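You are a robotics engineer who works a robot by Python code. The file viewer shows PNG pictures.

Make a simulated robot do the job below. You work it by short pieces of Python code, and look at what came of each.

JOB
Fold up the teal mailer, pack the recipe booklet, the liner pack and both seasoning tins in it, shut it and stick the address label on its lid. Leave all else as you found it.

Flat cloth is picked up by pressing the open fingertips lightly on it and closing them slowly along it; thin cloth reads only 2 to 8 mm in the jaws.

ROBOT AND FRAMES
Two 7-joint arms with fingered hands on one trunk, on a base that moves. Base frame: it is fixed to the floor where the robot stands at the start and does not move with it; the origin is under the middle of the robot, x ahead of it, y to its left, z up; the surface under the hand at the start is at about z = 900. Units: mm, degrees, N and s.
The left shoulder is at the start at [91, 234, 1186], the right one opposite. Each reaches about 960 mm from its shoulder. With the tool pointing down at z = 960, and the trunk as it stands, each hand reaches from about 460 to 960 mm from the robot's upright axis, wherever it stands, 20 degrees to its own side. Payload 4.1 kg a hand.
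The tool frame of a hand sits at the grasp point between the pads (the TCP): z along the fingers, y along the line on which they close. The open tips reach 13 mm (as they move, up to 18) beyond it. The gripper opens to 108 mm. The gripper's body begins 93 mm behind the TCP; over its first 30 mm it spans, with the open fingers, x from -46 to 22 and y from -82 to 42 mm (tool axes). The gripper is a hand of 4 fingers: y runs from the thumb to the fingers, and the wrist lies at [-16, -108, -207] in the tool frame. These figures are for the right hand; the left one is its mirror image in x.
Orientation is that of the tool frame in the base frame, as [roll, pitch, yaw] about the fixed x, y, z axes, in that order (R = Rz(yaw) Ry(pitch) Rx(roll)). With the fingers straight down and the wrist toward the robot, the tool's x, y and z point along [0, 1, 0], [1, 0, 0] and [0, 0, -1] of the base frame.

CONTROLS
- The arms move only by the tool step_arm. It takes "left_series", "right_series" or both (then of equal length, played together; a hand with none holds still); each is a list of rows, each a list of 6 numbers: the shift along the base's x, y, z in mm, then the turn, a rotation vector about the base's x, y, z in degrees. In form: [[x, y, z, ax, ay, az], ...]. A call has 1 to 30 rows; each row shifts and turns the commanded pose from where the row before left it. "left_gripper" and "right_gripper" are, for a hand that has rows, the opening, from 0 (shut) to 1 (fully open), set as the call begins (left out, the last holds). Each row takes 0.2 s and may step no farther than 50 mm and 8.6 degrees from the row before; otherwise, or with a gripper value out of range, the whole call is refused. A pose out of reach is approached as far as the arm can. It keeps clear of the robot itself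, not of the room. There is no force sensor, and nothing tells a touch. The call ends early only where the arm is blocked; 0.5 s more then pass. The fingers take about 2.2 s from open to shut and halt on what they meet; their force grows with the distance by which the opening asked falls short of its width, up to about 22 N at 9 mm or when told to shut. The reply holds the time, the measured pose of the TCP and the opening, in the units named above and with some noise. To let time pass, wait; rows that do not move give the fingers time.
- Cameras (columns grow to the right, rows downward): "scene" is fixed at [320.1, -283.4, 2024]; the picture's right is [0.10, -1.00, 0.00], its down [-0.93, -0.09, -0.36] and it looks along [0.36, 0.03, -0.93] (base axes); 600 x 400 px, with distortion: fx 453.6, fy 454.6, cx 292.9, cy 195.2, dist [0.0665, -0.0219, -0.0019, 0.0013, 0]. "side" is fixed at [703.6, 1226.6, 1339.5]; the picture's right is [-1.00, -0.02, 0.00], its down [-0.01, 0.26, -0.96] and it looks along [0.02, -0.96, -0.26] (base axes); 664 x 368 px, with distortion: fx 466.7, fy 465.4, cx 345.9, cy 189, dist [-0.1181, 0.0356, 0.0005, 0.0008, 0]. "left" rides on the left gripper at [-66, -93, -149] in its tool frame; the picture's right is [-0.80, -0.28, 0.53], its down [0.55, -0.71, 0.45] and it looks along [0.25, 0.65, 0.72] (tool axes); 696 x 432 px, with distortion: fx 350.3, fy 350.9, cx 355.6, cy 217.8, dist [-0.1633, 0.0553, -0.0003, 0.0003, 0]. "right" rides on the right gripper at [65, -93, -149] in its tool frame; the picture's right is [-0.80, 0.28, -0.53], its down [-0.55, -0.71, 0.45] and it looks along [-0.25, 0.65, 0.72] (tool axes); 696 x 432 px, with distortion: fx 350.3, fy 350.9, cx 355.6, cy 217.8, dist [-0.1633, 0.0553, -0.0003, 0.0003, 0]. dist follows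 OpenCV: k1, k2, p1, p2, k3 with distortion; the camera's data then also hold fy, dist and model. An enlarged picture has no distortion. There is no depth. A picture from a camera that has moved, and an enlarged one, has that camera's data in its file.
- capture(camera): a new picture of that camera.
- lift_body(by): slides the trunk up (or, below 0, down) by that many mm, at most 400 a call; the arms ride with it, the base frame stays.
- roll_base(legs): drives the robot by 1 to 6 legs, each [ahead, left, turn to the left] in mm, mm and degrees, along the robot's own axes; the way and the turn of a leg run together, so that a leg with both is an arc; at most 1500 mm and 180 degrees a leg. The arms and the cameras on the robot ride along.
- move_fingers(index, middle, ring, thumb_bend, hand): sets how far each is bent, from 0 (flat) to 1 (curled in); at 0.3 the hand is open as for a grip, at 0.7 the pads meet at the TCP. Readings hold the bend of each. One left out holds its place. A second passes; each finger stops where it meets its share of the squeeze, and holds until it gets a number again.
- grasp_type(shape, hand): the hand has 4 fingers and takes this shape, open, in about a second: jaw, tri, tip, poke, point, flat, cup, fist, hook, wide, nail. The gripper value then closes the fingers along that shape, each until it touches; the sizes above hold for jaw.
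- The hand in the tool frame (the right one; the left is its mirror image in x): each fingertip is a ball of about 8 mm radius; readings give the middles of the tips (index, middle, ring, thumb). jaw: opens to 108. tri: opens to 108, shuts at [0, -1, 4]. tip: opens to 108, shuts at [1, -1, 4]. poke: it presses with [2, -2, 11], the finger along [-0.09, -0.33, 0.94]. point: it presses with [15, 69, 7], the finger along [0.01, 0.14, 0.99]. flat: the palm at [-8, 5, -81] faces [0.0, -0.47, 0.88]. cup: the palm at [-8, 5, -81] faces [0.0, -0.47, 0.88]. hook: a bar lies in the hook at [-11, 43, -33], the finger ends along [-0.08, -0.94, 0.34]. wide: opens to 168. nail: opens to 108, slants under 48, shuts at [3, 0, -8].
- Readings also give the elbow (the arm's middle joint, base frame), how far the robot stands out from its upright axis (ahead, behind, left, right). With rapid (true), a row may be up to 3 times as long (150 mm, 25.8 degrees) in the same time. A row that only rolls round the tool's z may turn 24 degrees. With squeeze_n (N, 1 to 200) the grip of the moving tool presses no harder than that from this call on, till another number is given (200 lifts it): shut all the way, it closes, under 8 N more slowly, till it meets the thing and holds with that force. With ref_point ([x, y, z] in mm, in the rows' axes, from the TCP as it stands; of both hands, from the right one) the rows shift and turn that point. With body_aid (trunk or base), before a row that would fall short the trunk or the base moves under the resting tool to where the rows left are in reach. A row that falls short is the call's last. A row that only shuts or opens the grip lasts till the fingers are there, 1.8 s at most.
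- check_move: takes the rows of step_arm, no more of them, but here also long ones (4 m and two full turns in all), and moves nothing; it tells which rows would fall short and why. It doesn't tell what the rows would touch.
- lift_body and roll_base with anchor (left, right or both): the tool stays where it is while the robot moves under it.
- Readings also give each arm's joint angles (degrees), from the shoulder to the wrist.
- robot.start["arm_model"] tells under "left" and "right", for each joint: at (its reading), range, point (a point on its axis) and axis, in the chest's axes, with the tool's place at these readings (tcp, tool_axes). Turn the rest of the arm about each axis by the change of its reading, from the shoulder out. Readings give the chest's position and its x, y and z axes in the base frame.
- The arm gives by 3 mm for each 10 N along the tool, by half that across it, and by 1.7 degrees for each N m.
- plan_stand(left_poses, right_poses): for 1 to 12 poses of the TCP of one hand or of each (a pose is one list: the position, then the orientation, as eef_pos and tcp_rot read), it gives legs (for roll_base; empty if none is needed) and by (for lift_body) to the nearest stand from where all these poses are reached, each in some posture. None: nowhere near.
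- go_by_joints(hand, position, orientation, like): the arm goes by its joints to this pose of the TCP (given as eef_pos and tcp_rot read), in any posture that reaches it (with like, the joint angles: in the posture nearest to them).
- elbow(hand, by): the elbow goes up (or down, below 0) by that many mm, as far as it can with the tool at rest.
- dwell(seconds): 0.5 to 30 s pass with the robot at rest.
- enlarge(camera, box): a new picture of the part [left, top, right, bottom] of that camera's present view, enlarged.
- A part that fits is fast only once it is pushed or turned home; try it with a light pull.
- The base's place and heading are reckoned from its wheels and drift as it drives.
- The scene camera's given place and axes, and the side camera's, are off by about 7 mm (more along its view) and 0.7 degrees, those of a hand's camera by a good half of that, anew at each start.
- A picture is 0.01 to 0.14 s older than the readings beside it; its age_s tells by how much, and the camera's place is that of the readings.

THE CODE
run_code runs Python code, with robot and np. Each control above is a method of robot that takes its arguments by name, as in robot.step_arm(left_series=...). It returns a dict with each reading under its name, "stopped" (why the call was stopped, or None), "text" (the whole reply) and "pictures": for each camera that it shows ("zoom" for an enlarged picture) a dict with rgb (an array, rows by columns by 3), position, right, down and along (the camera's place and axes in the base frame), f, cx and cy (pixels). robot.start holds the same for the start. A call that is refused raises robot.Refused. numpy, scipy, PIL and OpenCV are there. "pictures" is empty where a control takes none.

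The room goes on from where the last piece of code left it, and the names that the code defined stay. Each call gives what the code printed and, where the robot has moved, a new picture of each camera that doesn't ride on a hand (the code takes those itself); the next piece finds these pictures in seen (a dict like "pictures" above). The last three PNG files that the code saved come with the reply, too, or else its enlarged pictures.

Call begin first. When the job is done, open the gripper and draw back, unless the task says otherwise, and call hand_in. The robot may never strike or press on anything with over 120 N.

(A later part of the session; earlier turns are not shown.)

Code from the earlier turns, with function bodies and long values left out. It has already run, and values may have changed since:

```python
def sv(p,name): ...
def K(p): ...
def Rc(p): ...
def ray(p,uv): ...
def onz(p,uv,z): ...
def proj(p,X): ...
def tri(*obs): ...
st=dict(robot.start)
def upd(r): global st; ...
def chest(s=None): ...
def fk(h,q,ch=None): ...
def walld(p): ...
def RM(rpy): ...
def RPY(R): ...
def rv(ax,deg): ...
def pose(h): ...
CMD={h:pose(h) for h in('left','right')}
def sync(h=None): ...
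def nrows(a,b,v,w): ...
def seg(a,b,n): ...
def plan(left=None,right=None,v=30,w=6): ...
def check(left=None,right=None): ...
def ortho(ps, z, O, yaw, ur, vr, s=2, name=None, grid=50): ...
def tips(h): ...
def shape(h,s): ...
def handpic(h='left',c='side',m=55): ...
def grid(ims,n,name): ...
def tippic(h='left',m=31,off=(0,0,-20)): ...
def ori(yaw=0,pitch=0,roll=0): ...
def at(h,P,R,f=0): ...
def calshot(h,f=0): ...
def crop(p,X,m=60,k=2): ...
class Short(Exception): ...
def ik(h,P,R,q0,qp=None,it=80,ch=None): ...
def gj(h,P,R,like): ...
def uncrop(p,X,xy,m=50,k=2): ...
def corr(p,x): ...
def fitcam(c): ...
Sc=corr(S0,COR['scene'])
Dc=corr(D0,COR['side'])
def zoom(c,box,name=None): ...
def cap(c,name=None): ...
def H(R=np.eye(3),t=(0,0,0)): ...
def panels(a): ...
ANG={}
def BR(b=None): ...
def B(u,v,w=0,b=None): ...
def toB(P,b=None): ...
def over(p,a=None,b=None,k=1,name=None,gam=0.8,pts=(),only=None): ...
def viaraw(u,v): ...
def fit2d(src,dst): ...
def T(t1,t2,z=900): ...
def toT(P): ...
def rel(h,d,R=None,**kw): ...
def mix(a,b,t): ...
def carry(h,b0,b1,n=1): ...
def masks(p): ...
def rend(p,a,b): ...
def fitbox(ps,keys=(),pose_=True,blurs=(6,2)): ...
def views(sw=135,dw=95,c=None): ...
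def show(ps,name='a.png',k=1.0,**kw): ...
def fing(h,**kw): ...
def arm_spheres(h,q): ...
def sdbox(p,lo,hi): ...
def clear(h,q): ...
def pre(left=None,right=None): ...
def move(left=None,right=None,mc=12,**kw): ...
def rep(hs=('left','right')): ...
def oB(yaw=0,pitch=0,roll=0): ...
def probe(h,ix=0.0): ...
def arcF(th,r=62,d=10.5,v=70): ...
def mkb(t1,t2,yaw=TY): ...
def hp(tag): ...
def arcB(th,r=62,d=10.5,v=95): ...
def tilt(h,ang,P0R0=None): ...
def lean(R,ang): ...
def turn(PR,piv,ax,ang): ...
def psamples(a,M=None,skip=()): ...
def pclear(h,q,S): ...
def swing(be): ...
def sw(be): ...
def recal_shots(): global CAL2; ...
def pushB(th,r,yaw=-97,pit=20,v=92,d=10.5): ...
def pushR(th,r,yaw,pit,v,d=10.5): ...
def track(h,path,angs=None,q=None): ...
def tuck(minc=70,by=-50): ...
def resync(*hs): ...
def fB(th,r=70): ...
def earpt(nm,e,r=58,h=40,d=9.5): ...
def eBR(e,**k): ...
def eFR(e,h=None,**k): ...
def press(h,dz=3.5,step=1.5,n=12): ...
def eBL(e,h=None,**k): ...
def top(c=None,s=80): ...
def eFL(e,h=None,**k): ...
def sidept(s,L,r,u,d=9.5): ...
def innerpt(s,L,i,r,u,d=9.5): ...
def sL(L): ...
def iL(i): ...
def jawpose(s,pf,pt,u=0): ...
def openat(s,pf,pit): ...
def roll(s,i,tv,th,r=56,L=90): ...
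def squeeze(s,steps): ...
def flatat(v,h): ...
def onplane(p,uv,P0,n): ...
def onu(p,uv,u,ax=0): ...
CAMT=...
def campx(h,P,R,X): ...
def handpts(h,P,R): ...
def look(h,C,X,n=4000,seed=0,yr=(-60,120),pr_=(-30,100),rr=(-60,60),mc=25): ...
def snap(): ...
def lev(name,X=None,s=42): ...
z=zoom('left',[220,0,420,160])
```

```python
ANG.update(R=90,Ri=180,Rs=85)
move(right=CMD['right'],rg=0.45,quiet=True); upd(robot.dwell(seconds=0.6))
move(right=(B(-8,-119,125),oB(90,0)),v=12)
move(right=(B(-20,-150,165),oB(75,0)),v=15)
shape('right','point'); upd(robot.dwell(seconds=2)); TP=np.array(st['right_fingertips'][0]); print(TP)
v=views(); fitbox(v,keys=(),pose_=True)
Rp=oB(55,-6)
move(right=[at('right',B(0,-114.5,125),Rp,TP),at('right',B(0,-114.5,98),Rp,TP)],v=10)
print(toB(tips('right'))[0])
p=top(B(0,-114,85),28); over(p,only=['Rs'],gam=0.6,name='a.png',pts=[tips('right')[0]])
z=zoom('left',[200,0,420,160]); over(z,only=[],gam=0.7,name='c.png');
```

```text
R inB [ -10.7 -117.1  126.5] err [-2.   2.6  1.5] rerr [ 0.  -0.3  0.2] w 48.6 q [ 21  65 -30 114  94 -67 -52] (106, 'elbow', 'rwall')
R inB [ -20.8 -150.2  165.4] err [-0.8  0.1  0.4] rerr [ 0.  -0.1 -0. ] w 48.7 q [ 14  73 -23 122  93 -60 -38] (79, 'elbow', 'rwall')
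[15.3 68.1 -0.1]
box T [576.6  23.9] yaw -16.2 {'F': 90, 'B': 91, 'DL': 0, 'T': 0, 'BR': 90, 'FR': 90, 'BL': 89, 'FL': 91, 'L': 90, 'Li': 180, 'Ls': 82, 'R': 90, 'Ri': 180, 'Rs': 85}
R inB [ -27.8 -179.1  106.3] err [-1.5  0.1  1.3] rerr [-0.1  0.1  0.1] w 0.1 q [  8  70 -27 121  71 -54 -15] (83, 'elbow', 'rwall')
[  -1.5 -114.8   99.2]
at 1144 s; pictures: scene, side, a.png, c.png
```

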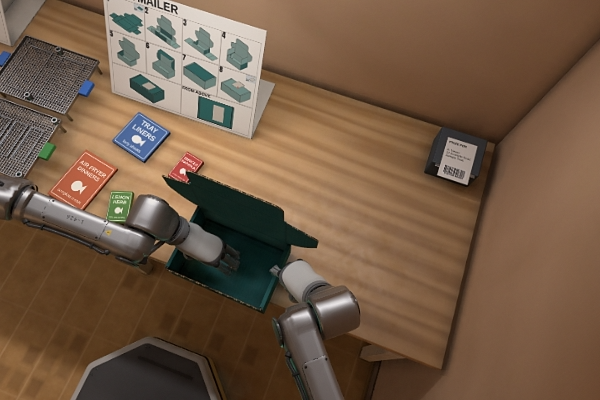

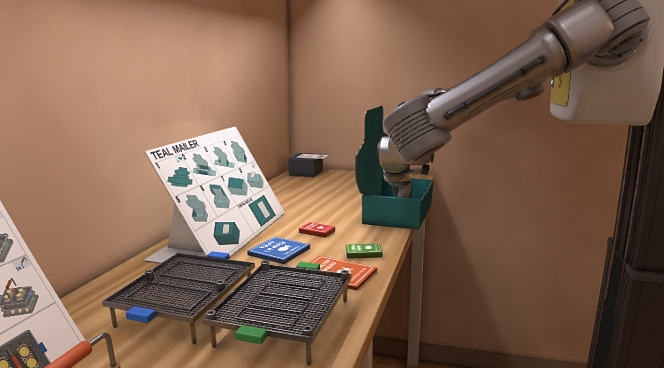

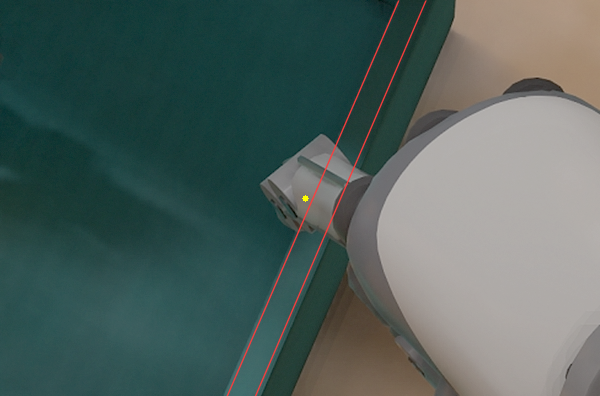

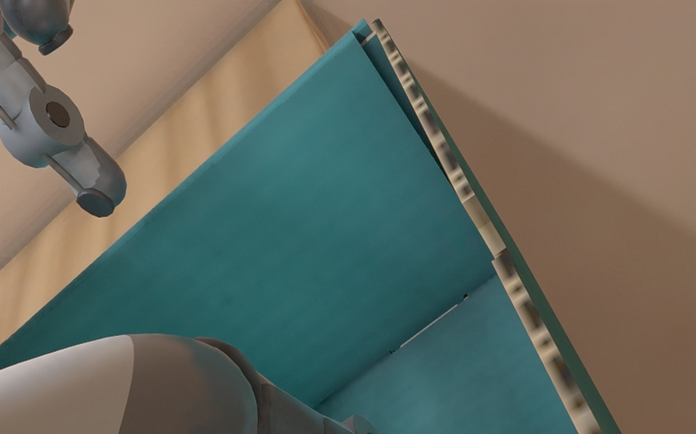

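```python
move(right=at('right',B(0,-115.3,95),Rp,TP),v=4,quiet=True)
for i in range(13):
    rel('right',[0,0,-1.5],quiet=True,tol=18)
    e=(pose('right')[0]-CMD['right'][0]); print(i,'err',e.round(1),'tip',toB(tips('right'))[0])
    if e[2]>7.3: break
upd(robot.dwell(seconds=0.5))
rel('right',[0,0,9],quiet=True,tol=18); rel('right',[0,0,25],quiet=True,tol=18)
z=zoom('left',[300,72,390,128]); over(z,only=[],gam=0.6,name='b.png')
z=zoom('left',[220,0,420,160]); over(z,only=[],gam=0.7,name='c.png');
```

```text
0 err [-1.9 -0.4  0.7] tip [  -1.9 -116.2   94.1]
1 err [-1.9 -0.4 -0.4] tip [  -1.9 -116.2   91.5]
2 err [-1.  -0.   0.7] tip [  -1.1 -115.6   91.1]
3 err [-0.9 -0.6  1.1] tip [  -0.8 -116.2   89.9]
4 err [-1.7  0.1  2.6] tip [  -1.8 -115.7   90.2]
5 err [-1.7 -0.7  2.4] tip [  -1.6 -116.4   88.8]
6 err [-1.5  1.   4.4] tip [  -1.6 -115.6   90.5]
7 err [-1.1  0.4  4.9] tip [  -1.2 -115.9   90. ]
8 err [-1.1  0.8  6.3] tip [  -1.4 -114.4   89. ]
9 err [-0.7  2.8  2.2] tip [  -0.7 -109.1   84.1]
10 err [-0.8  2.4  2.8] tip [  -0.6 -111.7   82.7]
11 err [-0.1  3.1  3. ] tip [  -0.1 -110.8   81.9]
12 err [0.4 4.  5. ] tip [  -0.2 -110.8   82. ]
at 1154 s; pictures: scene, side, b.png, c.png
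```

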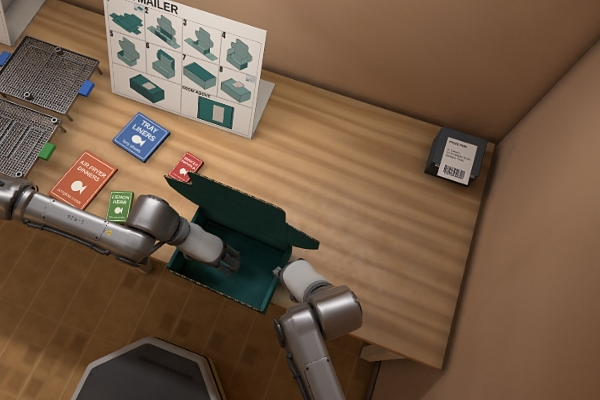

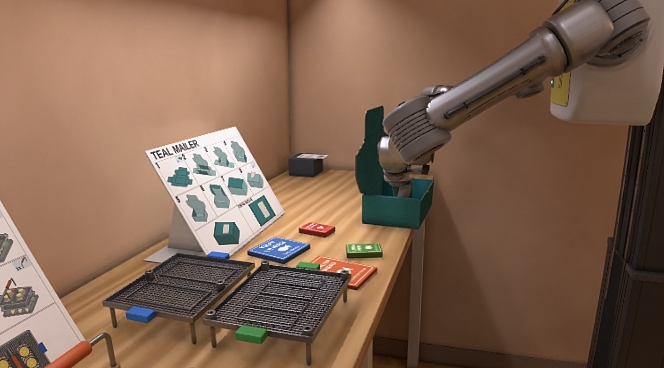

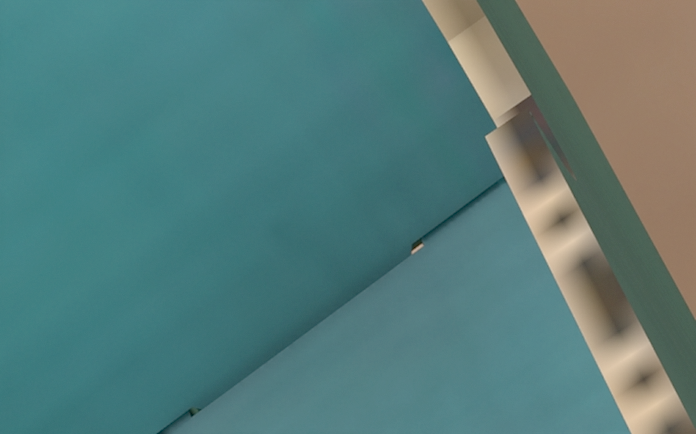

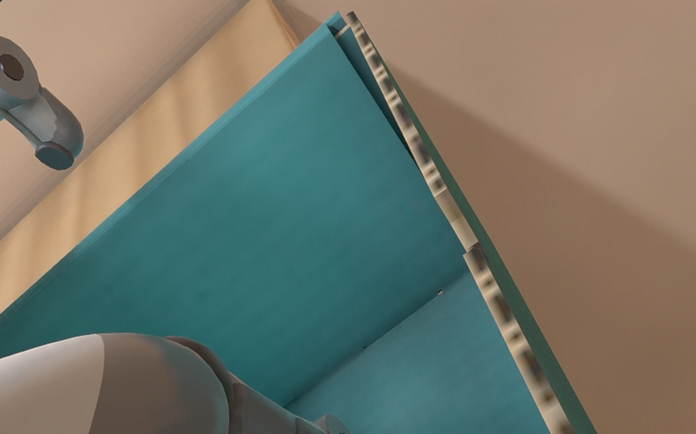

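```python
ANG.update(Rs=90)
rel('left',[0,0,12],quiet=True,tol=18)
move(left=[(B(-22,46,130),oB(-87,0)),(B(-30,200,170),oB(-60,0))],v=18)
move(right=(B(-30,-70,140),oB(75,0)),v=15)
v=views(); fitbox(v,keys=(),pose_=True); over(v[0],name='a.png')
pr=cap('right'); u=proj(pr,B(0,114,10))[0]; z2=zoom('right',[u[0]-56,u[1]-35,u[0]+56,u[1]+35]); over(z2,only=[],gam=0.6,name='b.png');
```

```text
L inB [-28.5 201.4 168.7] err [ 1.8  0.9 -1.3] rerr [-0.2 -0.1 -0. ] w 80.3 q [ 53  45 -74 128  41 -58  35] (248, 'elbow', 'racks')
R inB [-31.  -69.9 138.7] err [-1.   0.4 -1.3] rerr [-0.3 -0.2 -0.2] w 0.0 q [ 18  65 -32 127  78 -59 -25] (104, 'elbow', 'rwall')
box T [577.5  21.3] yaw -16.2 {'F': 90, 'B': 91, 'DL': 0, 'T': 0, 'BR': 90, 'FR': 90, 'BL': 89, 'FL': 91, 'L': 90, 'Li': 180, 'Ls': 82, 'R': 90, 'Ri': 180, 'Rs': 90}
at 1161 s; pictures: scene, side, a.png, b.png
```

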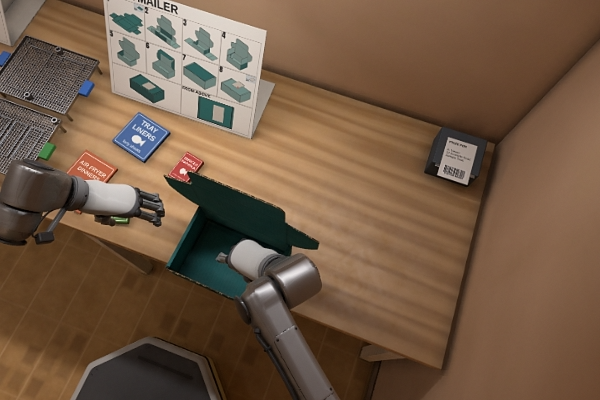

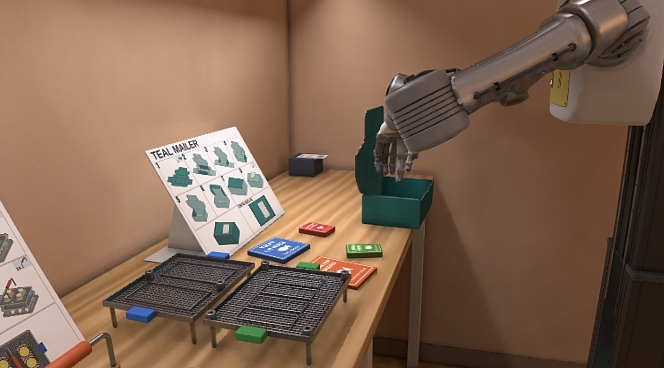

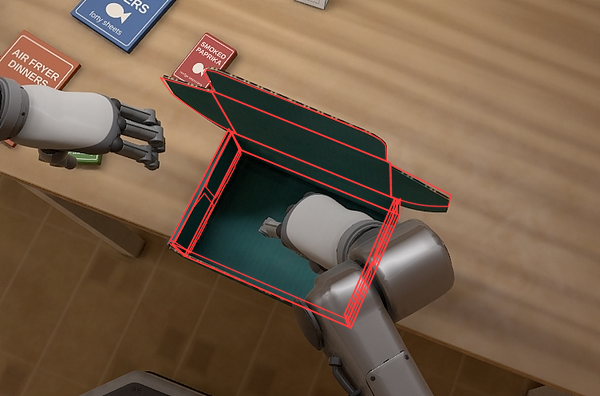

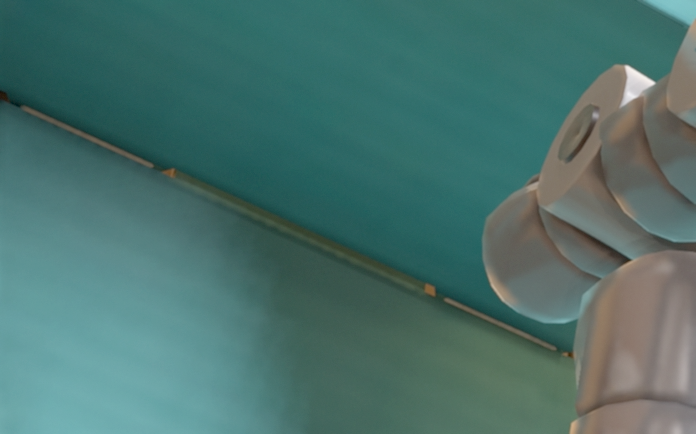

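```python
move(right=(B(-30,-95,140),oB(75,0)),v=15,quiet=True)
shape('left','point'); upd(robot.dwell(seconds=2)); TPL=np.array(st['left_fingertips'][0]); print(TPL)
v=views(); fitbox(v,keys=(),pose_=True)
Rl=oB(-55,-6)
move(left=[at('left',B(0,114,125),Rl,TPL),at('left',B(0,114,98),Rl,TPL)],v=12)
print(toB(tips('left'))[0])
p=top(B(0,114,85),28); over(p,only=['Ls'],gam=0.6,name='a.png',pts=[tips('left')[0]])
def tabs(name):
    pr=cap('right'); u=proj(pr,B(-20,114,10))[0]; z2=zoom('right',[u[0]-56,u[1]-35,u[0]+56,u[1]+35]); over(z2,only=[],gam=0.6,name=name)
tabs('b.png')
```

```text
[-13.2  63.9   3.2]
box T [577.2  20.9] yaw -16.5 {'F': 90, 'B': 91, 'DL': 0, 'T': 0, 'BR': 90, 'FR': 90, 'BL': 89, 'FL': 91, 'L': 90, 'Li': 180, 'Ls': 82, 'R': 90, 'Ri': 180, 'Rs': 90}
L inB [-26.4 174.1 106.9] err [-0.7  0.9 -1. ] rerr [-0.1 -0.1 -0. ] w 0.0 q [ 52  35 -78 118  37 -63  39] (188, 'palm', 'table')
[ -0.9 114.7  97.1]
at 1168 s; pictures: scene, side, a.png, b.png
```

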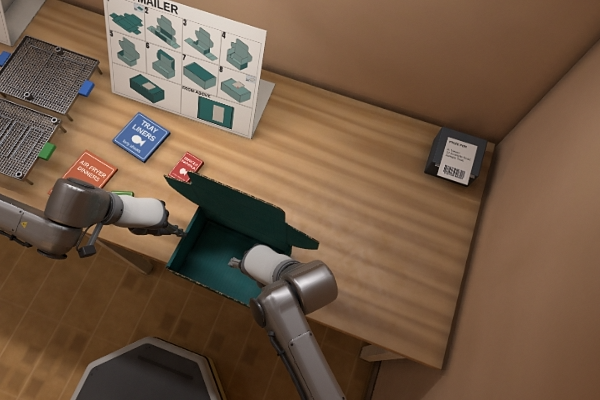

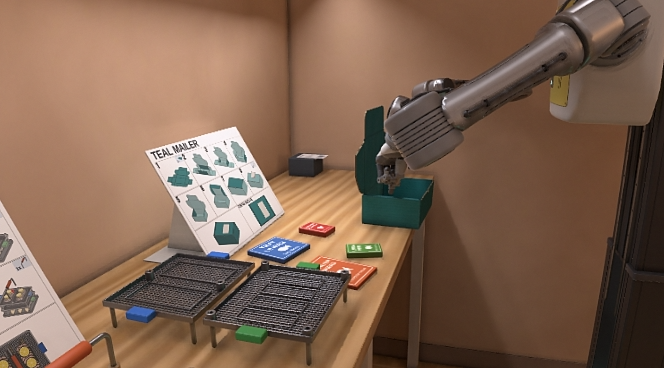

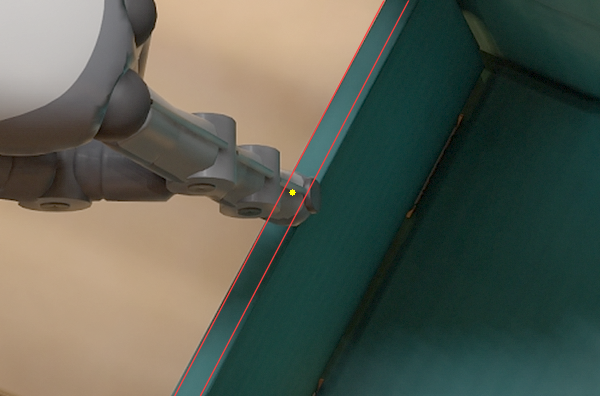

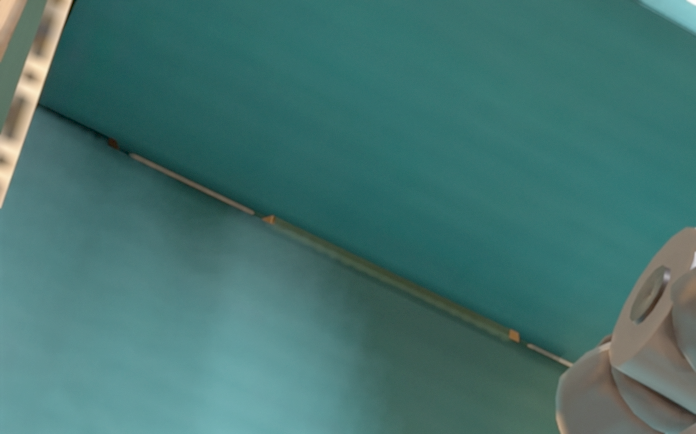

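```python
TPL=np.array(st['left_fingertips'][0]); print(TPL)
move(left=at('left',B(0,114.3,94),Rl,TPL),v=4,quiet=True)
for i in range(14):
    rel('left',[0,0,-1.5],quiet=True,tol=20)
    e=(pose('left')[0]-CMD['left'][0]); t=toB(tips('left'))[0]; print(i,'err',e.round(1),'tip',t)
    if e[2]>10.5 or t[2]<84.5: break
tabs('a.png')
rel('left',[0,0,11],quiet=True,tol=20); rel('left',[0,0,25],quiet=True,tol=20)
tabs('b.png')
```

```text
[-13.2  63.9   3.2]
0 err [-1.   0.2 -0.6] tip [ -1.6 114.7  92.5]
1 err [-1.7  1.1 -0.4] tip [ -2.6 114.8  90.3]
2 err [-0.9  0.2 -1.3] tip [ -0.3 110.2  90.6]
3 err [-2.   1.7 -0.5] tip [ -1.2 110.2  90.5]
4 err [-1.   1.1  0.4] tip [ -0.1 109.9  90.1]
5 err [ 0.7  0.8 -0.3] tip [  1.5 110.   87.9]
6 err [-0.6  0.5  0.1] tip [  2.  109.2  88.1]
7 err [ 1.   1.2 -0.3] tip [  1.4 111.9  84.2]
at 1175 s; pictures: scene, side, a.png, b.png
```

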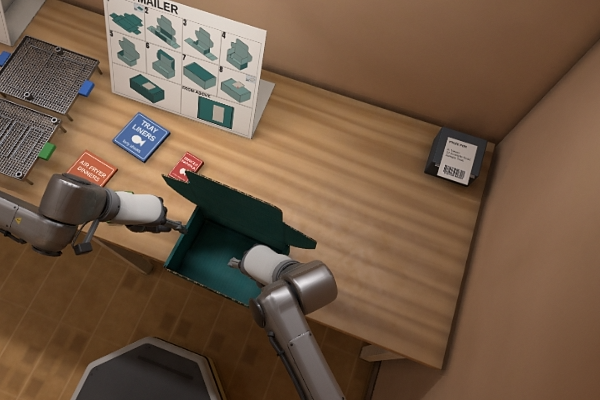

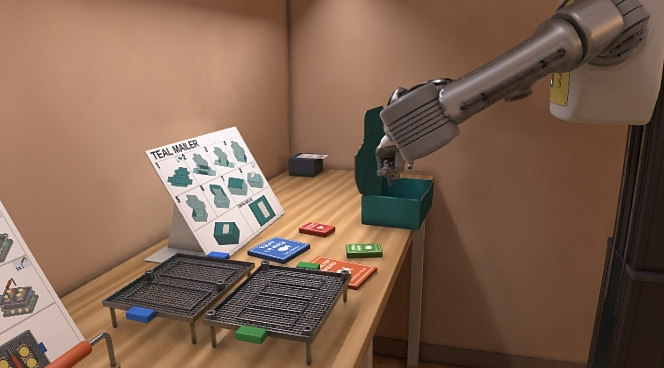

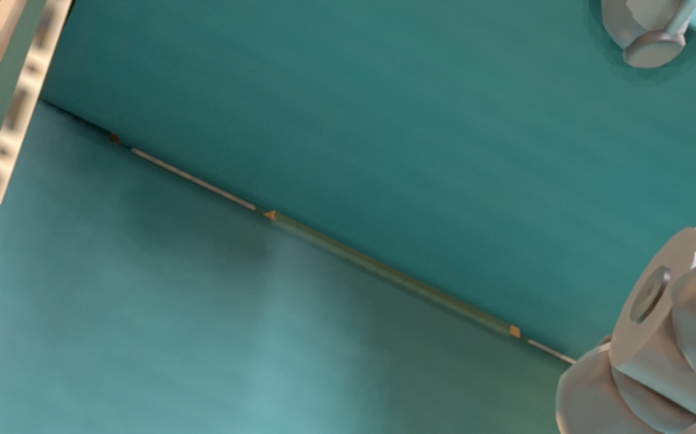

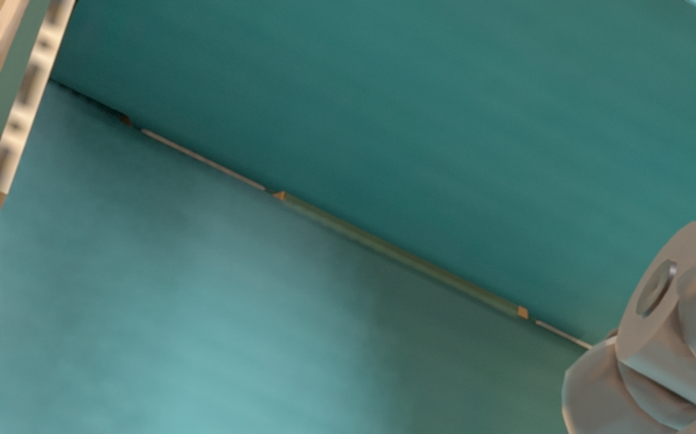

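```python
print(st['left_fingertips'][0],st['left_bend'],st['left_grip_width'])
move(left=CMD['left'],lg=1.0,squeeze_n=200,quiet=True); upd(robot.dwell(seconds=2))
print(st['left_fingertips'][0],st['left_bend'],st['left_grip_width'])
v=views(); fitbox(v,keys=(),pose_=True)
TPL=np.array(st['left_fingertips'][0]); Rl=oB(-55,-6)
move(left=[at('left',B(0,115,110),Rl,TPL),at('left',B(0,115,97),Rl,TPL)],v=6)
print(toB(tips('left'))[0],st['left_fingertips'][0])
p=top(B(0,114,85),28); over(p,only=['Ls'],gam=0.6,name='a.png',pts=[tips('left')[0]]);
```

```text
[-15.0, 67.6, -1.1] [0.28, 0.99, 1.0, 0.98] 103.7
[-15.0, 67.6, -1.1] [0.28, 0.99, 1.0, 0.98] 103.7
box T [577.4  26.1] yaw -16.4 {'F': 90, 'B': 91, 'DL': 0, 'T': 0, 'BR': 90, 'FR': 90, 'BL': 89, 'FL': 91, 'L': 90, 'Li': 180, 'Ls': 82, 'R': 90, 'Ri': 180, 'Rs': 90}
L inB [-26.6 178.9 102.2] err [-0.2  0.2 -0.8] rerr [ 0.1 -0.2  0. ] w 103.7 q [ 51  37 -78 119  36 -62  39] (183, 'palm', 'table')
[ -0.1 115.1  96.2] [-15.0, 67.6, -1.1]
at 1179 s; pictures: scene, side, a.png
```

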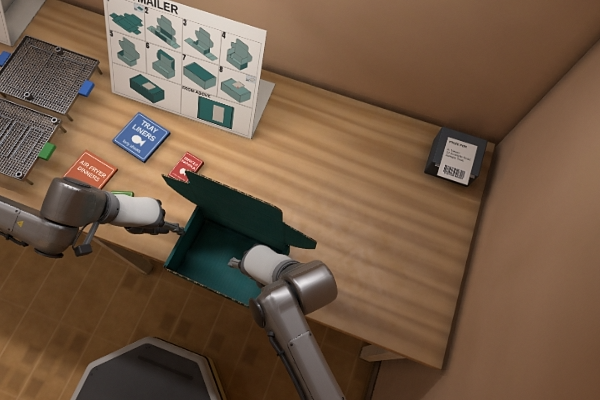

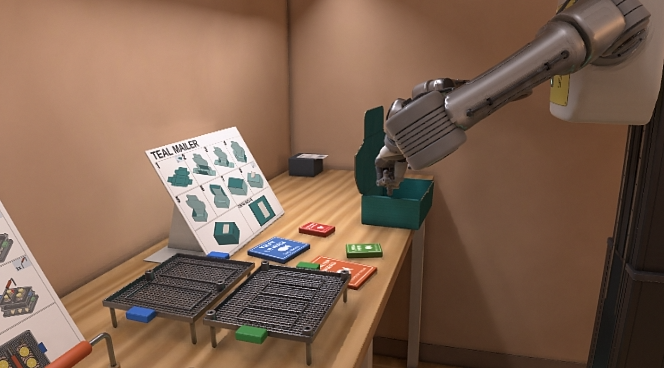

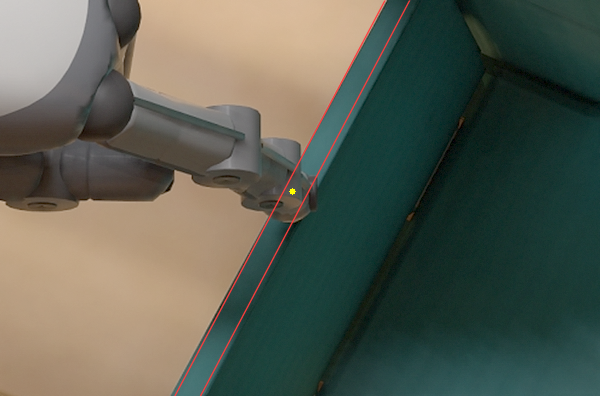

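```python
move(left=at('left',B(0,114.8,93.5),Rl,TPL),v=4,quiet=True)
for i in range(14):
    rel('left',[0,0,-1.5],quiet=True,tol=20)
    e=(pose('left')[0]-CMD['left'][0]); t=toB(tips('left'))[0]; print(i,'err',e.round(1),'tip',t)
    if e[2]>11 or t[2]<84.5: break
tabs('a.png')
rel('left',[0,0,12],quiet=True,tol=20); rel('left',[0,0,25],quiet=True,tol=20)
tabs('b.png')
```

```text
0 err [-0.   1.7  0. ] tip [  0.1 115.6  90.7]
1 err [-0.   1.6 -0.4] tip [  0.1 115.5  88.9]
2 err [-0.4  0.3  2.9] tip [  0.4 114.4  90.6]
3 err [-1.1  0.5  2.5] tip [ -0.1 114.4  89.1]
4 err [-1.4  0.2  3.5] tip [ -1.  114.8  89.9]
5 err [-1.5  0.5  5.3] tip [ -1.  114.5  88.6]
6 err [-0.2  0.2  3.9] tip [  0.5 115.   87.7]
7 err [0.2 0.2 5.1] tip [  0.7 115.   87.6]
8 err [-0.1  0.3  7. ] tip [  0.2 114.9  87.5]
9 err [ 0.8 -0.5  7.6] tip [  0.3 114.3  88.3]
10 err [-0.4  0.6  7.7] tip [  0.2 113.7  86.3]
11 err [-1.2  0.1  0.1] tip [ -1.7 115.2  74.5]
at 1188 s; pictures: scene, side, a.png, b.png
```

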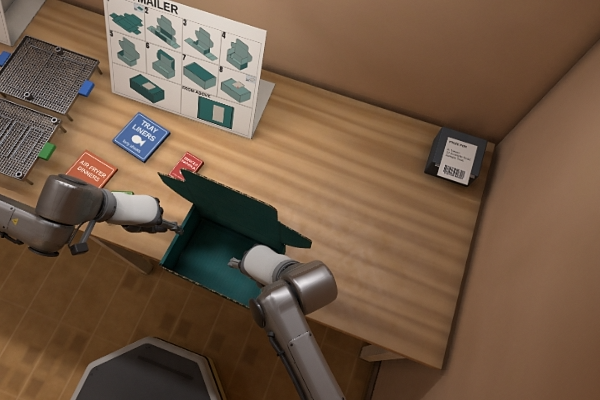

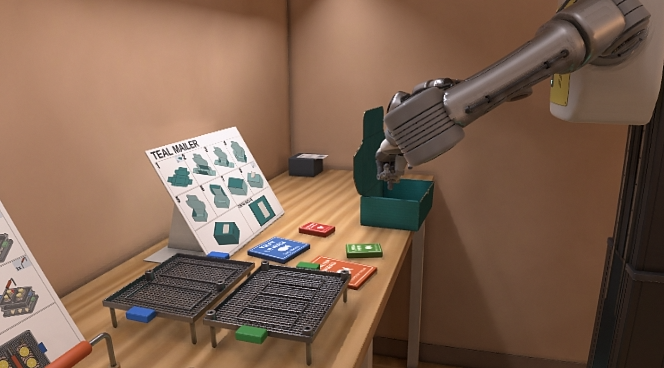

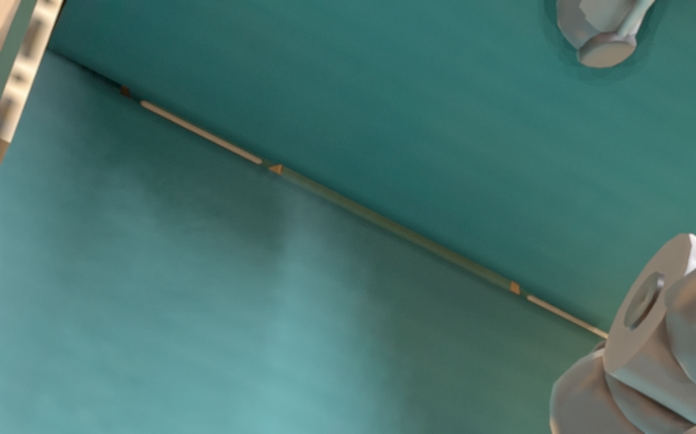

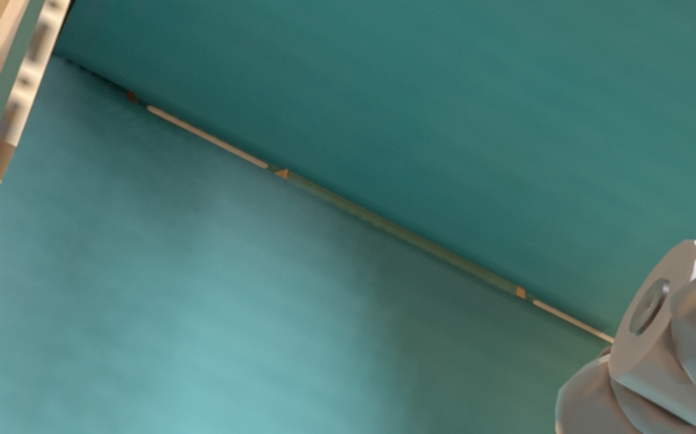

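```python
v=views(); fitbox(v,keys=(),pose_=True)
pr=cap('right')
for uu,n in((-43,'a.png'),(30,'b.png')):
    u=proj(pr,B(uu,114,0))[0]; z2=zoom('right',[u[0]-33,u[1]-20,u[0]+25,u[1]+16]); over(z2,only=[],gam=0.5,name=n)
u=proj(pr,B(-78,118,82))[0]; z2=zoom('right',[u[0]-33,u[1]-20,u[0]+25,u[1]+16]); over(z2,only=[],gam=0.5,name='c.png')
print(toB(pr['position']))
```

```text
box T [576.2  37.4] yaw -17.1 {'F': 90, 'B': 91, 'DL': 0, 'T': 0, 'BR': 90, 'FR': 90, 'BL': 89, 'FL': 91, 'L': 90, 'Li': 180, 'Ls': 82, 'R': 90, 'Ri': 180, 'Rs': 90}
[-114.8 -184.   289.5]
at 1188 s; pictures: a.png, b.png, c.png
```

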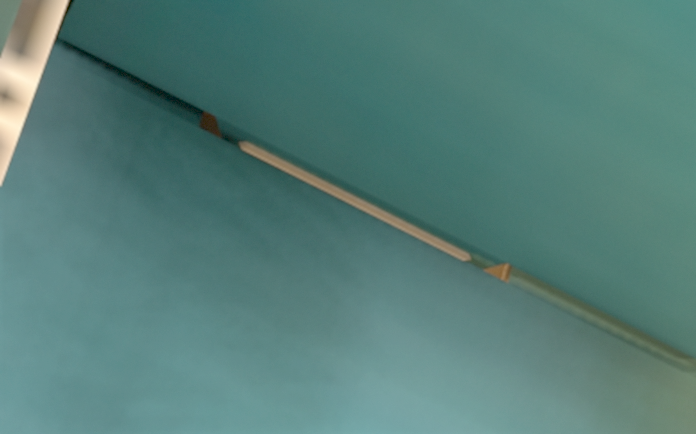

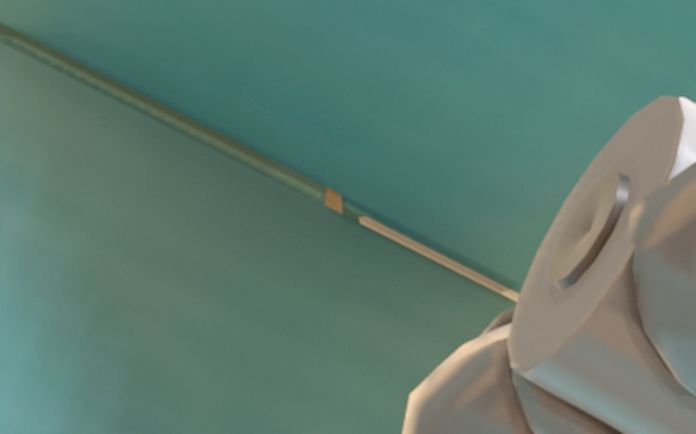

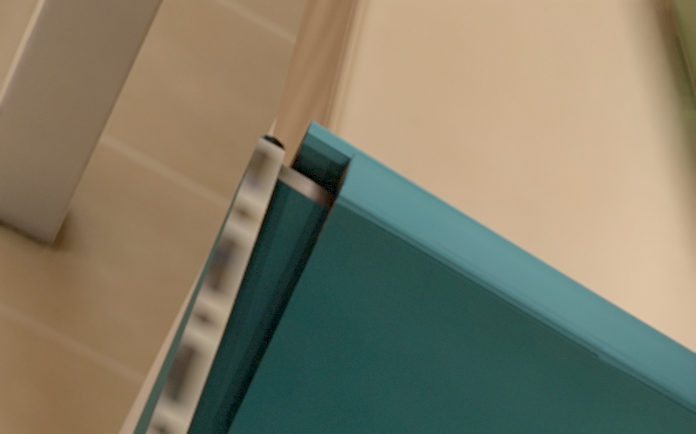

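```python
move(left=(B(-30,215,165),oB(-55,0)),v=15,quiet=True)
move(right=[(B(-15,-20,135),oB(87,0)),(B(-10,0,45),oB(87,0))],v=15)
pr=cap('right')
for uu,n in((-43,'a.png'),(15,'b.png')):
    u=proj(pr,B(uu,114,0))[0]; z2=zoom('right',[u[0]-40,u[1]-24,u[0]+32,u[1]+21]); over(z2,only=[],gam=0.5,name=n)
over(pr,only=[],gam=0.6,name='c.png')
print(toB(pr['position']))
```

```text
R inB [-11.6  -0.4  46.2] err [-1.7  0.1  1.2] rerr [-0.1  0.1  0.1] w 0.0 q [ 24  50 -45 113  73 -60 -36] (128, 'palm', 'table')
[-80.9 -90.3 194.3]
at 1193 s; pictures: scene, side, a.png, b.png, c.png
```

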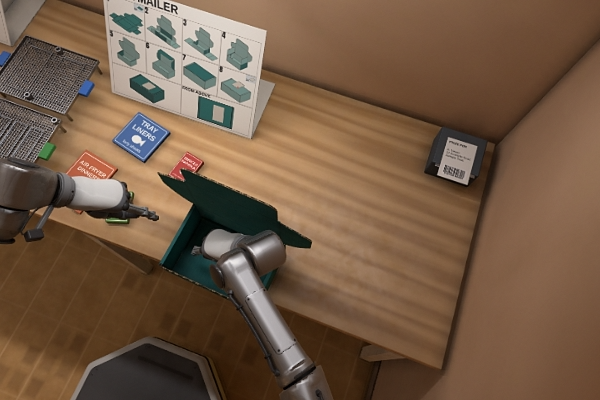

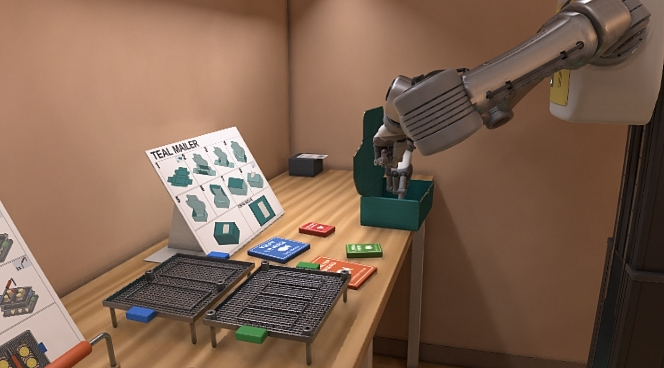

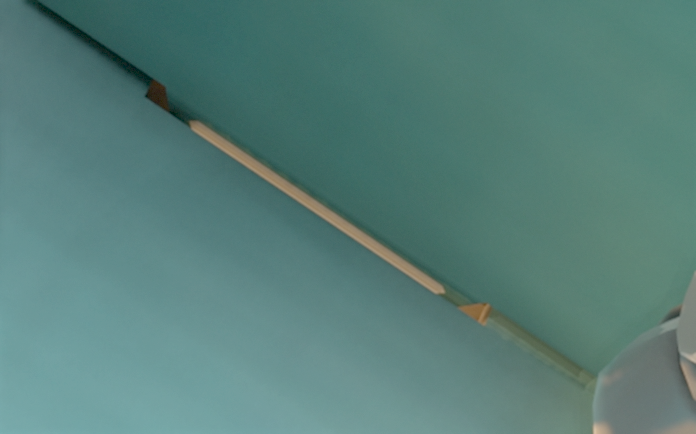

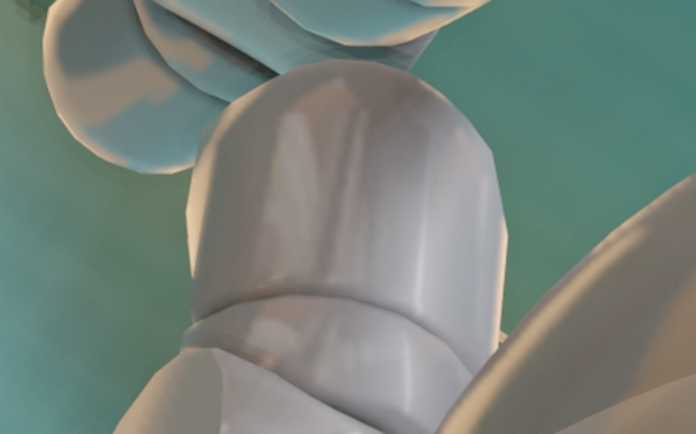

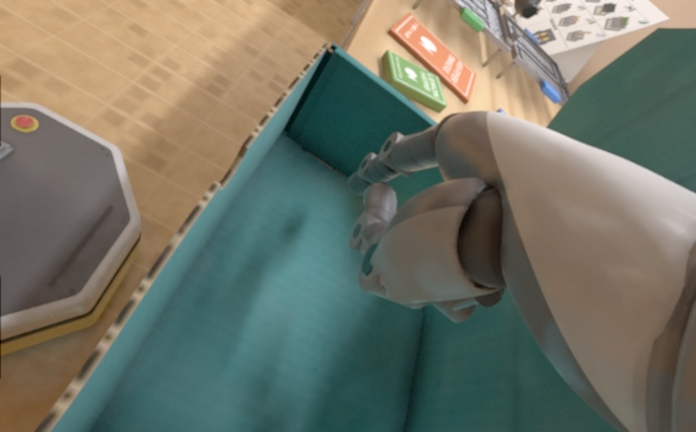

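```python
move(right=(B(-15,-20,140),oB(87,0)),v=15,quiet=True)
R=oB(-24,53,35); C=B(-80-215,112,82+16); P=C-R@CAMT['right'][0]; LV=(P,R)
path=[(B(-60,-70,175),oB(65,10,0)),(B(-130,-20,175),oB(15,40,20)),(P+np.array([0,0,50]),R),(P,R)]
track('right',path)
move(right=path,v=25,w=6)
z=lev('a.png',s=32)
v=views(dw=60,c=B(0,118,40)); over(v[1],name='b.png',only=['L','F','B']);
p=top(B(-30,114,0),22); over(p,only=[],gam=0.5,name='c.png');
```

```text
0 [  5  68 -24 136  72 -47 -13] 0.0 (89, 'elbow', 'rwall') (90, 'palm', 'K')
1 [-34  25 -16 144  29 -25   1] 4.6 (246, 'palm', 'table') (157, 'palm', 'F')
2 [-44 -10 -29 124  16   9 -17] 0.0 (198, 'palm', 'table') (119, 'palm', 'F')
3 [-40  -7 -28 115  18  17 -16] 0.0 (160, 'palm', 'table') (92, 'palm', 'F')
R inB [-116.    67.2  128.5] err [-1.4  0.7 52.1] rerr [-0.7  0.6  0.9] w 0.0 q [ -43   -4  -17  132  117   -3 -106] (205, 'palm', 'table')
Traceback (most recent call last):
  File "code169", line 5, in <module>
    move(right=path,v=25,w=6)
    ~~~~^^^^^^^^^^^^^^^^^^^^^
  File "code29", line 32, in move
    return _move(left,right,**kw)
  File "code14", line 25, in move
    raise Short('off')
Short: off
at 1202 s; pictures: scene, side
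```

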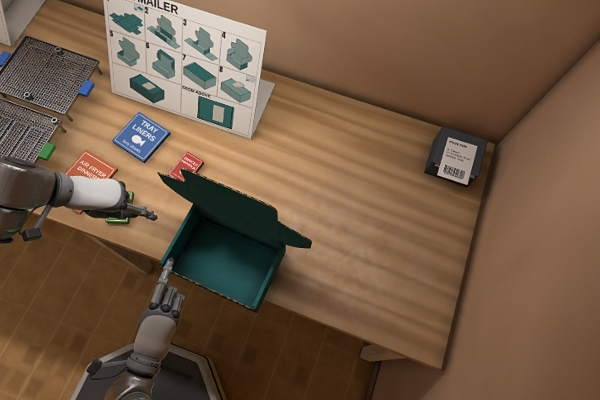

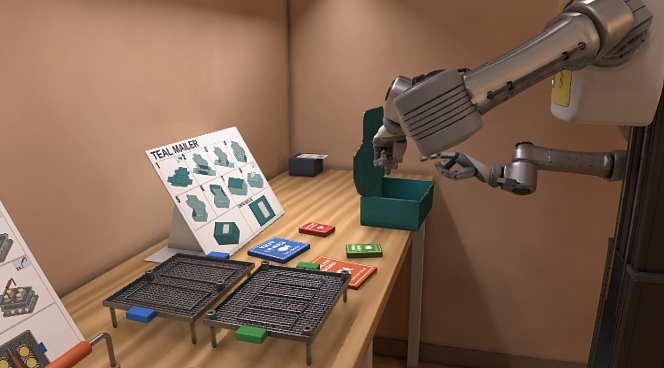

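```python
print([ (k,v) for k,v in st.items() if 'stopped' in k or 'short' in str(v)][:3])
z=lev('a.png',X=B(-70,120,84),s=30)
v=views(dw=60,c=B(0,118,40)); over(v[1],name='b.png',only=['L','F','B']);
p=top(B(-30,114,0),22); over(p,only=[],gam=0.5,name='c.png'); print(toB(z['position']))
```

```text
[('stopped', None), ('text', "t: 1202.1\nleft_eef_pos: [602.1, 114.0, 1067.7]\nleft_tcp_rot: [179.7, 0.1, 17.7]\nleft_grip_width: 103.9\nleft_shape: point\nleft_bend: [0.28, 0.99, 1.0, 0.98]\nleft_fingertips: [[-15.1, 66.8, 0.2], [10.4, -6.5, -61.3], [27.3, -10.3, -68.1], [-11.3, 33.9, -29.5]]\nleft_joint angles: [51.1, 48.3, -73.8, 129.1, 38.9, -57.2, 37.6]\nleft_elbow: [568.6, 565.1, 1276.4]\nright_eef_pos: [477.0, -4.8, 1031.5]\nright_tcp_rot: [122.2, -19.4, 78.8]\nright_grip_width: 0.0\nright_shape: point\nright_bend: [0.28, 0.99, 1.0, 0.98]\nright_fingertips: [[14.7, 68.5, 0.4], [-10.3, -6.8, -61.0], [-27.3, -10.1, -68.8], [10.8, 33.8, -28.9]]\nright_joint angles: [-42.7, -3.7, -17.0, 132.3, 116.6, -3.2, -106.3]\nright_elbow: [-88.3, 65.9, 1113.4]\nright hand out of reach, approached as far as the arm can: row 20 (row 20: the arm would meet the robot's body; short by 3.0 mm and 1.0 degrees)\nright joints allow a turn about the tool's z of: [0.0, -140.0]\ntrunk travel left (down, up): [-925.0, 15.0]\nrobot x, y, heading: [110.8, 200.1, -14.0]\nstands out: [559.0, 289.0, 532.0, 310.0]\nchest position: [114.8, 202.8, 1418.6]\nchest axes: [[0.9706, -0.2405, -0.0021], [0.2405, 0.9706, -0.002], [0.0025, 0.0014, 1.0]]"), ('right hand out of reach, approached as far as the arm can', "row 20 (row 20: the arm would meet the robot's body; short by 3.0 mm and 1.0 degrees)")]
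[-297.1  109.5  150.9]
at 1202 s; pictures: a.png, b.png, c.png
```

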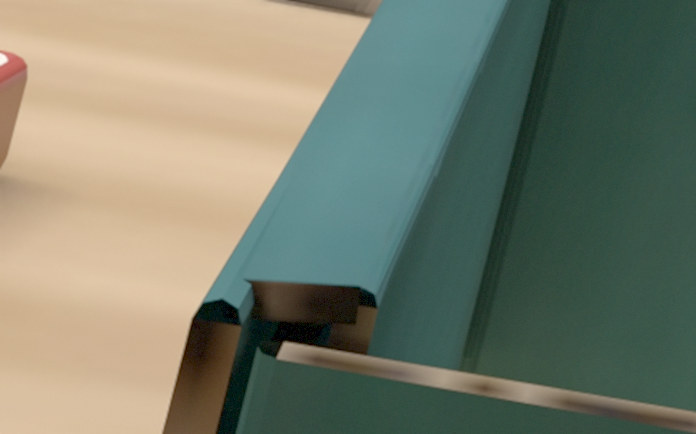

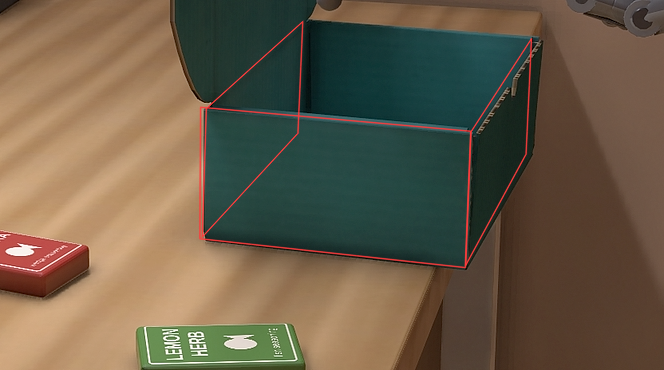

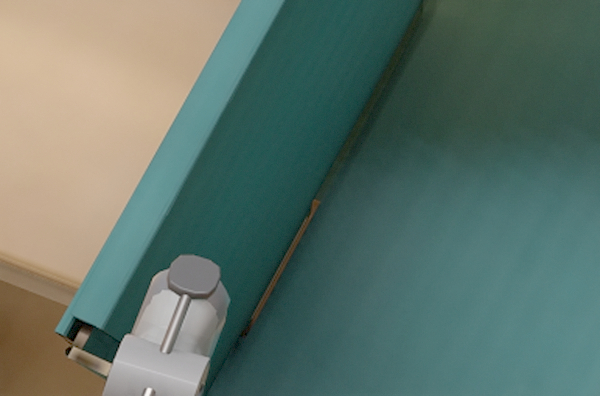

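```python
ANG.update(Ls=84,F=87)
sync('right')
path=[(B(-100,0,160),oB(-5,48,30)),(B(-90,-100,170),oB(15,30,15)),(B(-90,-230,170),oB(25,5,0))]
track('right',path)
rows,_=plan(None,path,25,6); print(robot.check_move(right_series=rows['right'][:30])['text'][:500])
```

```text
0 [-27  39 -18 139 141  19 -97] 0.0 (218, 'palm', 'table') (129, 'palm', 'F')
1 [-12  82 -23 140 164  26 -85] 6.3 (65, 'elbow', 'rwall') (155, 'palm', 'R')
2 [  87  105 -121  128  164   14 -123] 209.2 (80, 'elbow', 'rwall') (144, 'palm', 'DR')
right hand would fall short: row 15 (row 15: joint 3, 5 at its end (1 is at the shoulder); short by 20.0 mm and 5.0 degrees; another posture of the arm reaches the last pose; with body_aid the robot looks for a place from which the rows are in reach)
right fingertips at the last pose, as now bent (base frame): [[478.0, -275.0, 1079.0], [402.0, -311.0, 1133.0], [401.0, -328.0, 1140.0], [443.0, -284.0, 1105.0]]
at 1202 s; pictures: scene, side
```

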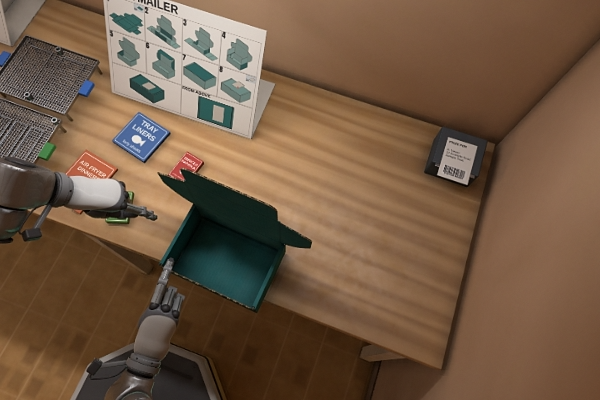

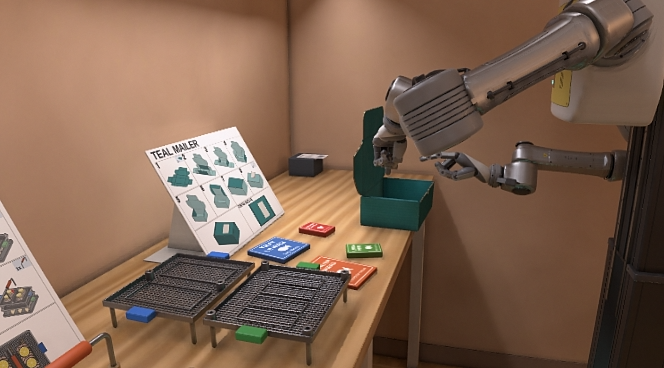

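```python
def jpath(h,q1,n=10):
    q0=np.array(st[h+'_joint angles']); S=psamples(ANG); SA=np.concatenate([Q for _,Q in S]); w=999
    for t in np.linspace(0,1,n+1):
        q=q0+(np.array(q1)-q0)*t; P,R,_,_=fk(h,q); Hp=handpts(h,P,R); d=np.linalg.norm(Hp[:,None]-SA[None],axis=2).min()
        print(round(t,1),toB(P).round(),round(d),clear(h,q),pclear(h,q,S))
Pt,Rt=B(-110,-200,150),oB(5,20)
q1,e,_=ik('right',Pt,Rt,[-35,35,0,135,19,-42,22],it=40); print(q1.round(),e)
jpath('right',q1)
```

```text
[-31.  33.  -2. 142.  11. -50.  23.] 2.952508861781407e-13
0.0 [-118.   67.  132.] 93 (205, 'palm', 'table') (123, 'palm', 'F')
0.1 [-121.   59.  135.] 93 (207, 'palm', 'table') (124, 'palm', 'F')
0.2 [-126.   50.  134.] 92 (206, 'palm', 'table') (122, 'palm', 'F')
0.3 [-131.   39.  128.] 90 (204, 'palm', 'table') (119, 'palm', 'F')
0.4 [-136.   22.  120.] 86 (200, 'palm', 'table') (114, 'palm', 'F')
0.5 [-139.   -1.  111.] 81 (196, 'palm', 'table') (109, 'palm', 'F')
0.6 [-139.  -32.  104.] 68 (193, 'palm', 'table') (104, 'palm', 'F')
0.7 [-137.  -69.  103.] 57 (194, 'palm', 'table') (104, 'palm', 'F')
0.8 [-130. -111.  108.] 57 (201, 'palm', 'table') (114, 'palm', 'R')
0.9 [-121. -155.  124.] 65 (216, 'palm', 'table') (133, 'palm', 'R')
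1.0 [-110. -200.  150.] 106 (242, 'palm', 'table') (165, 'palm', 'R')
at 1202 s; pictures: none, as the robot has not moved
```

```python
Pt,Rt=B(-115,-220,125),oB(5,22)
q1,e,_=ik('right',Pt,Rt,[-35,35,0,135,19,-42,22],it=40); print(q1.round(),e)
gj('right',Pt,Rt,q1)
path=[(T(480,380,1060),ori(-40,10)),(T(420,520,1010),ori(-20,20))]
track('left',path)
```

```text
[-34.  32.  -0. 137.  13. -40.  20.] 5.214746276513549e-13
R inB [-115.2 -219.8  125.5] err [-0.2  0.2  0.5] rerr [-0.1 -0.1  0. ] w 0.0 q [-35  32  -1 138  12 -41  19] (225, 'palm', 'table')
0 [ 18  60 -65 144  -3 -65  64] 4.9 (219, 'palm', 'racks') (229, 'palm', 'DL')
1 [-19  69 -47 134 -41 -48  92] 0.0 (162, 'palm', 'racks') (367, 'palm', 'L')
at 1205 s; pictures: scene, side
```

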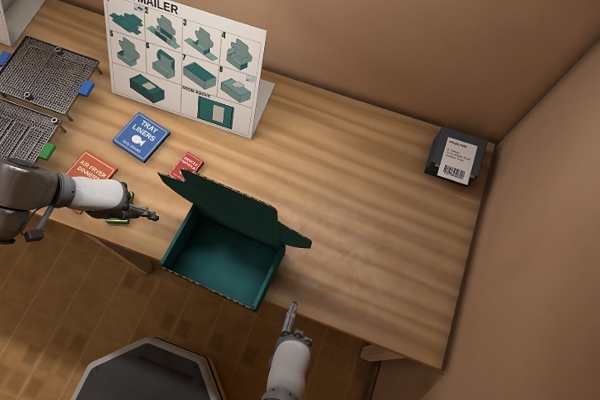

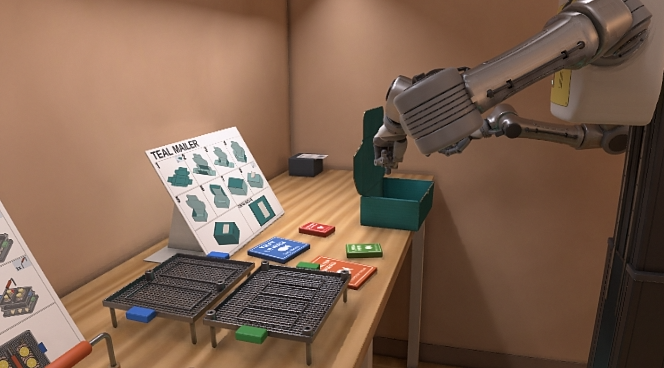

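```python
path=[(T(500,290,1020),ori(-50,10)),(T(470,300,990),ori(-35,15))]
track('left',path)
move(left=path,v=20)
shape('left','jaw')
u=proj(Sc,T(710,370,915))[0]; ps=zoom('scene',[u[0]-96,u[1]-64,u[0]+96,u[1]+64]); sv(ps,'a.png')
u=proj(Dc,T(700,380,910))[0]; pd=zoom('side',[u[0]-81,u[1]-45,u[0]+81,u[1]+45]); sv(pd,'b.png')
ortho(ps,916,[0,0],-14,(520,900),(170,560),s=2,name='c.png');
```

```text
0 [ 25  47 -71 134   0 -63  57] 0.0 (198, 'palm', 'table') (157, 'palm', 'DL')
1 [ 11  41 -71 131 -23 -69  66] 0.0 (173, 'palm', 'table') (154, 'palm', 'L')
L inB [-121.6  258.4   86.7] err [-0.7  2.2 -0.3] rerr [ 0.1  0.  -0.1] w 103.9 q [ 11  41 -71 132 -24 -69  66] (177, 'palm', 'table')
at 1208 s; pictures: scene, side, a.png, b.png, c.png
```

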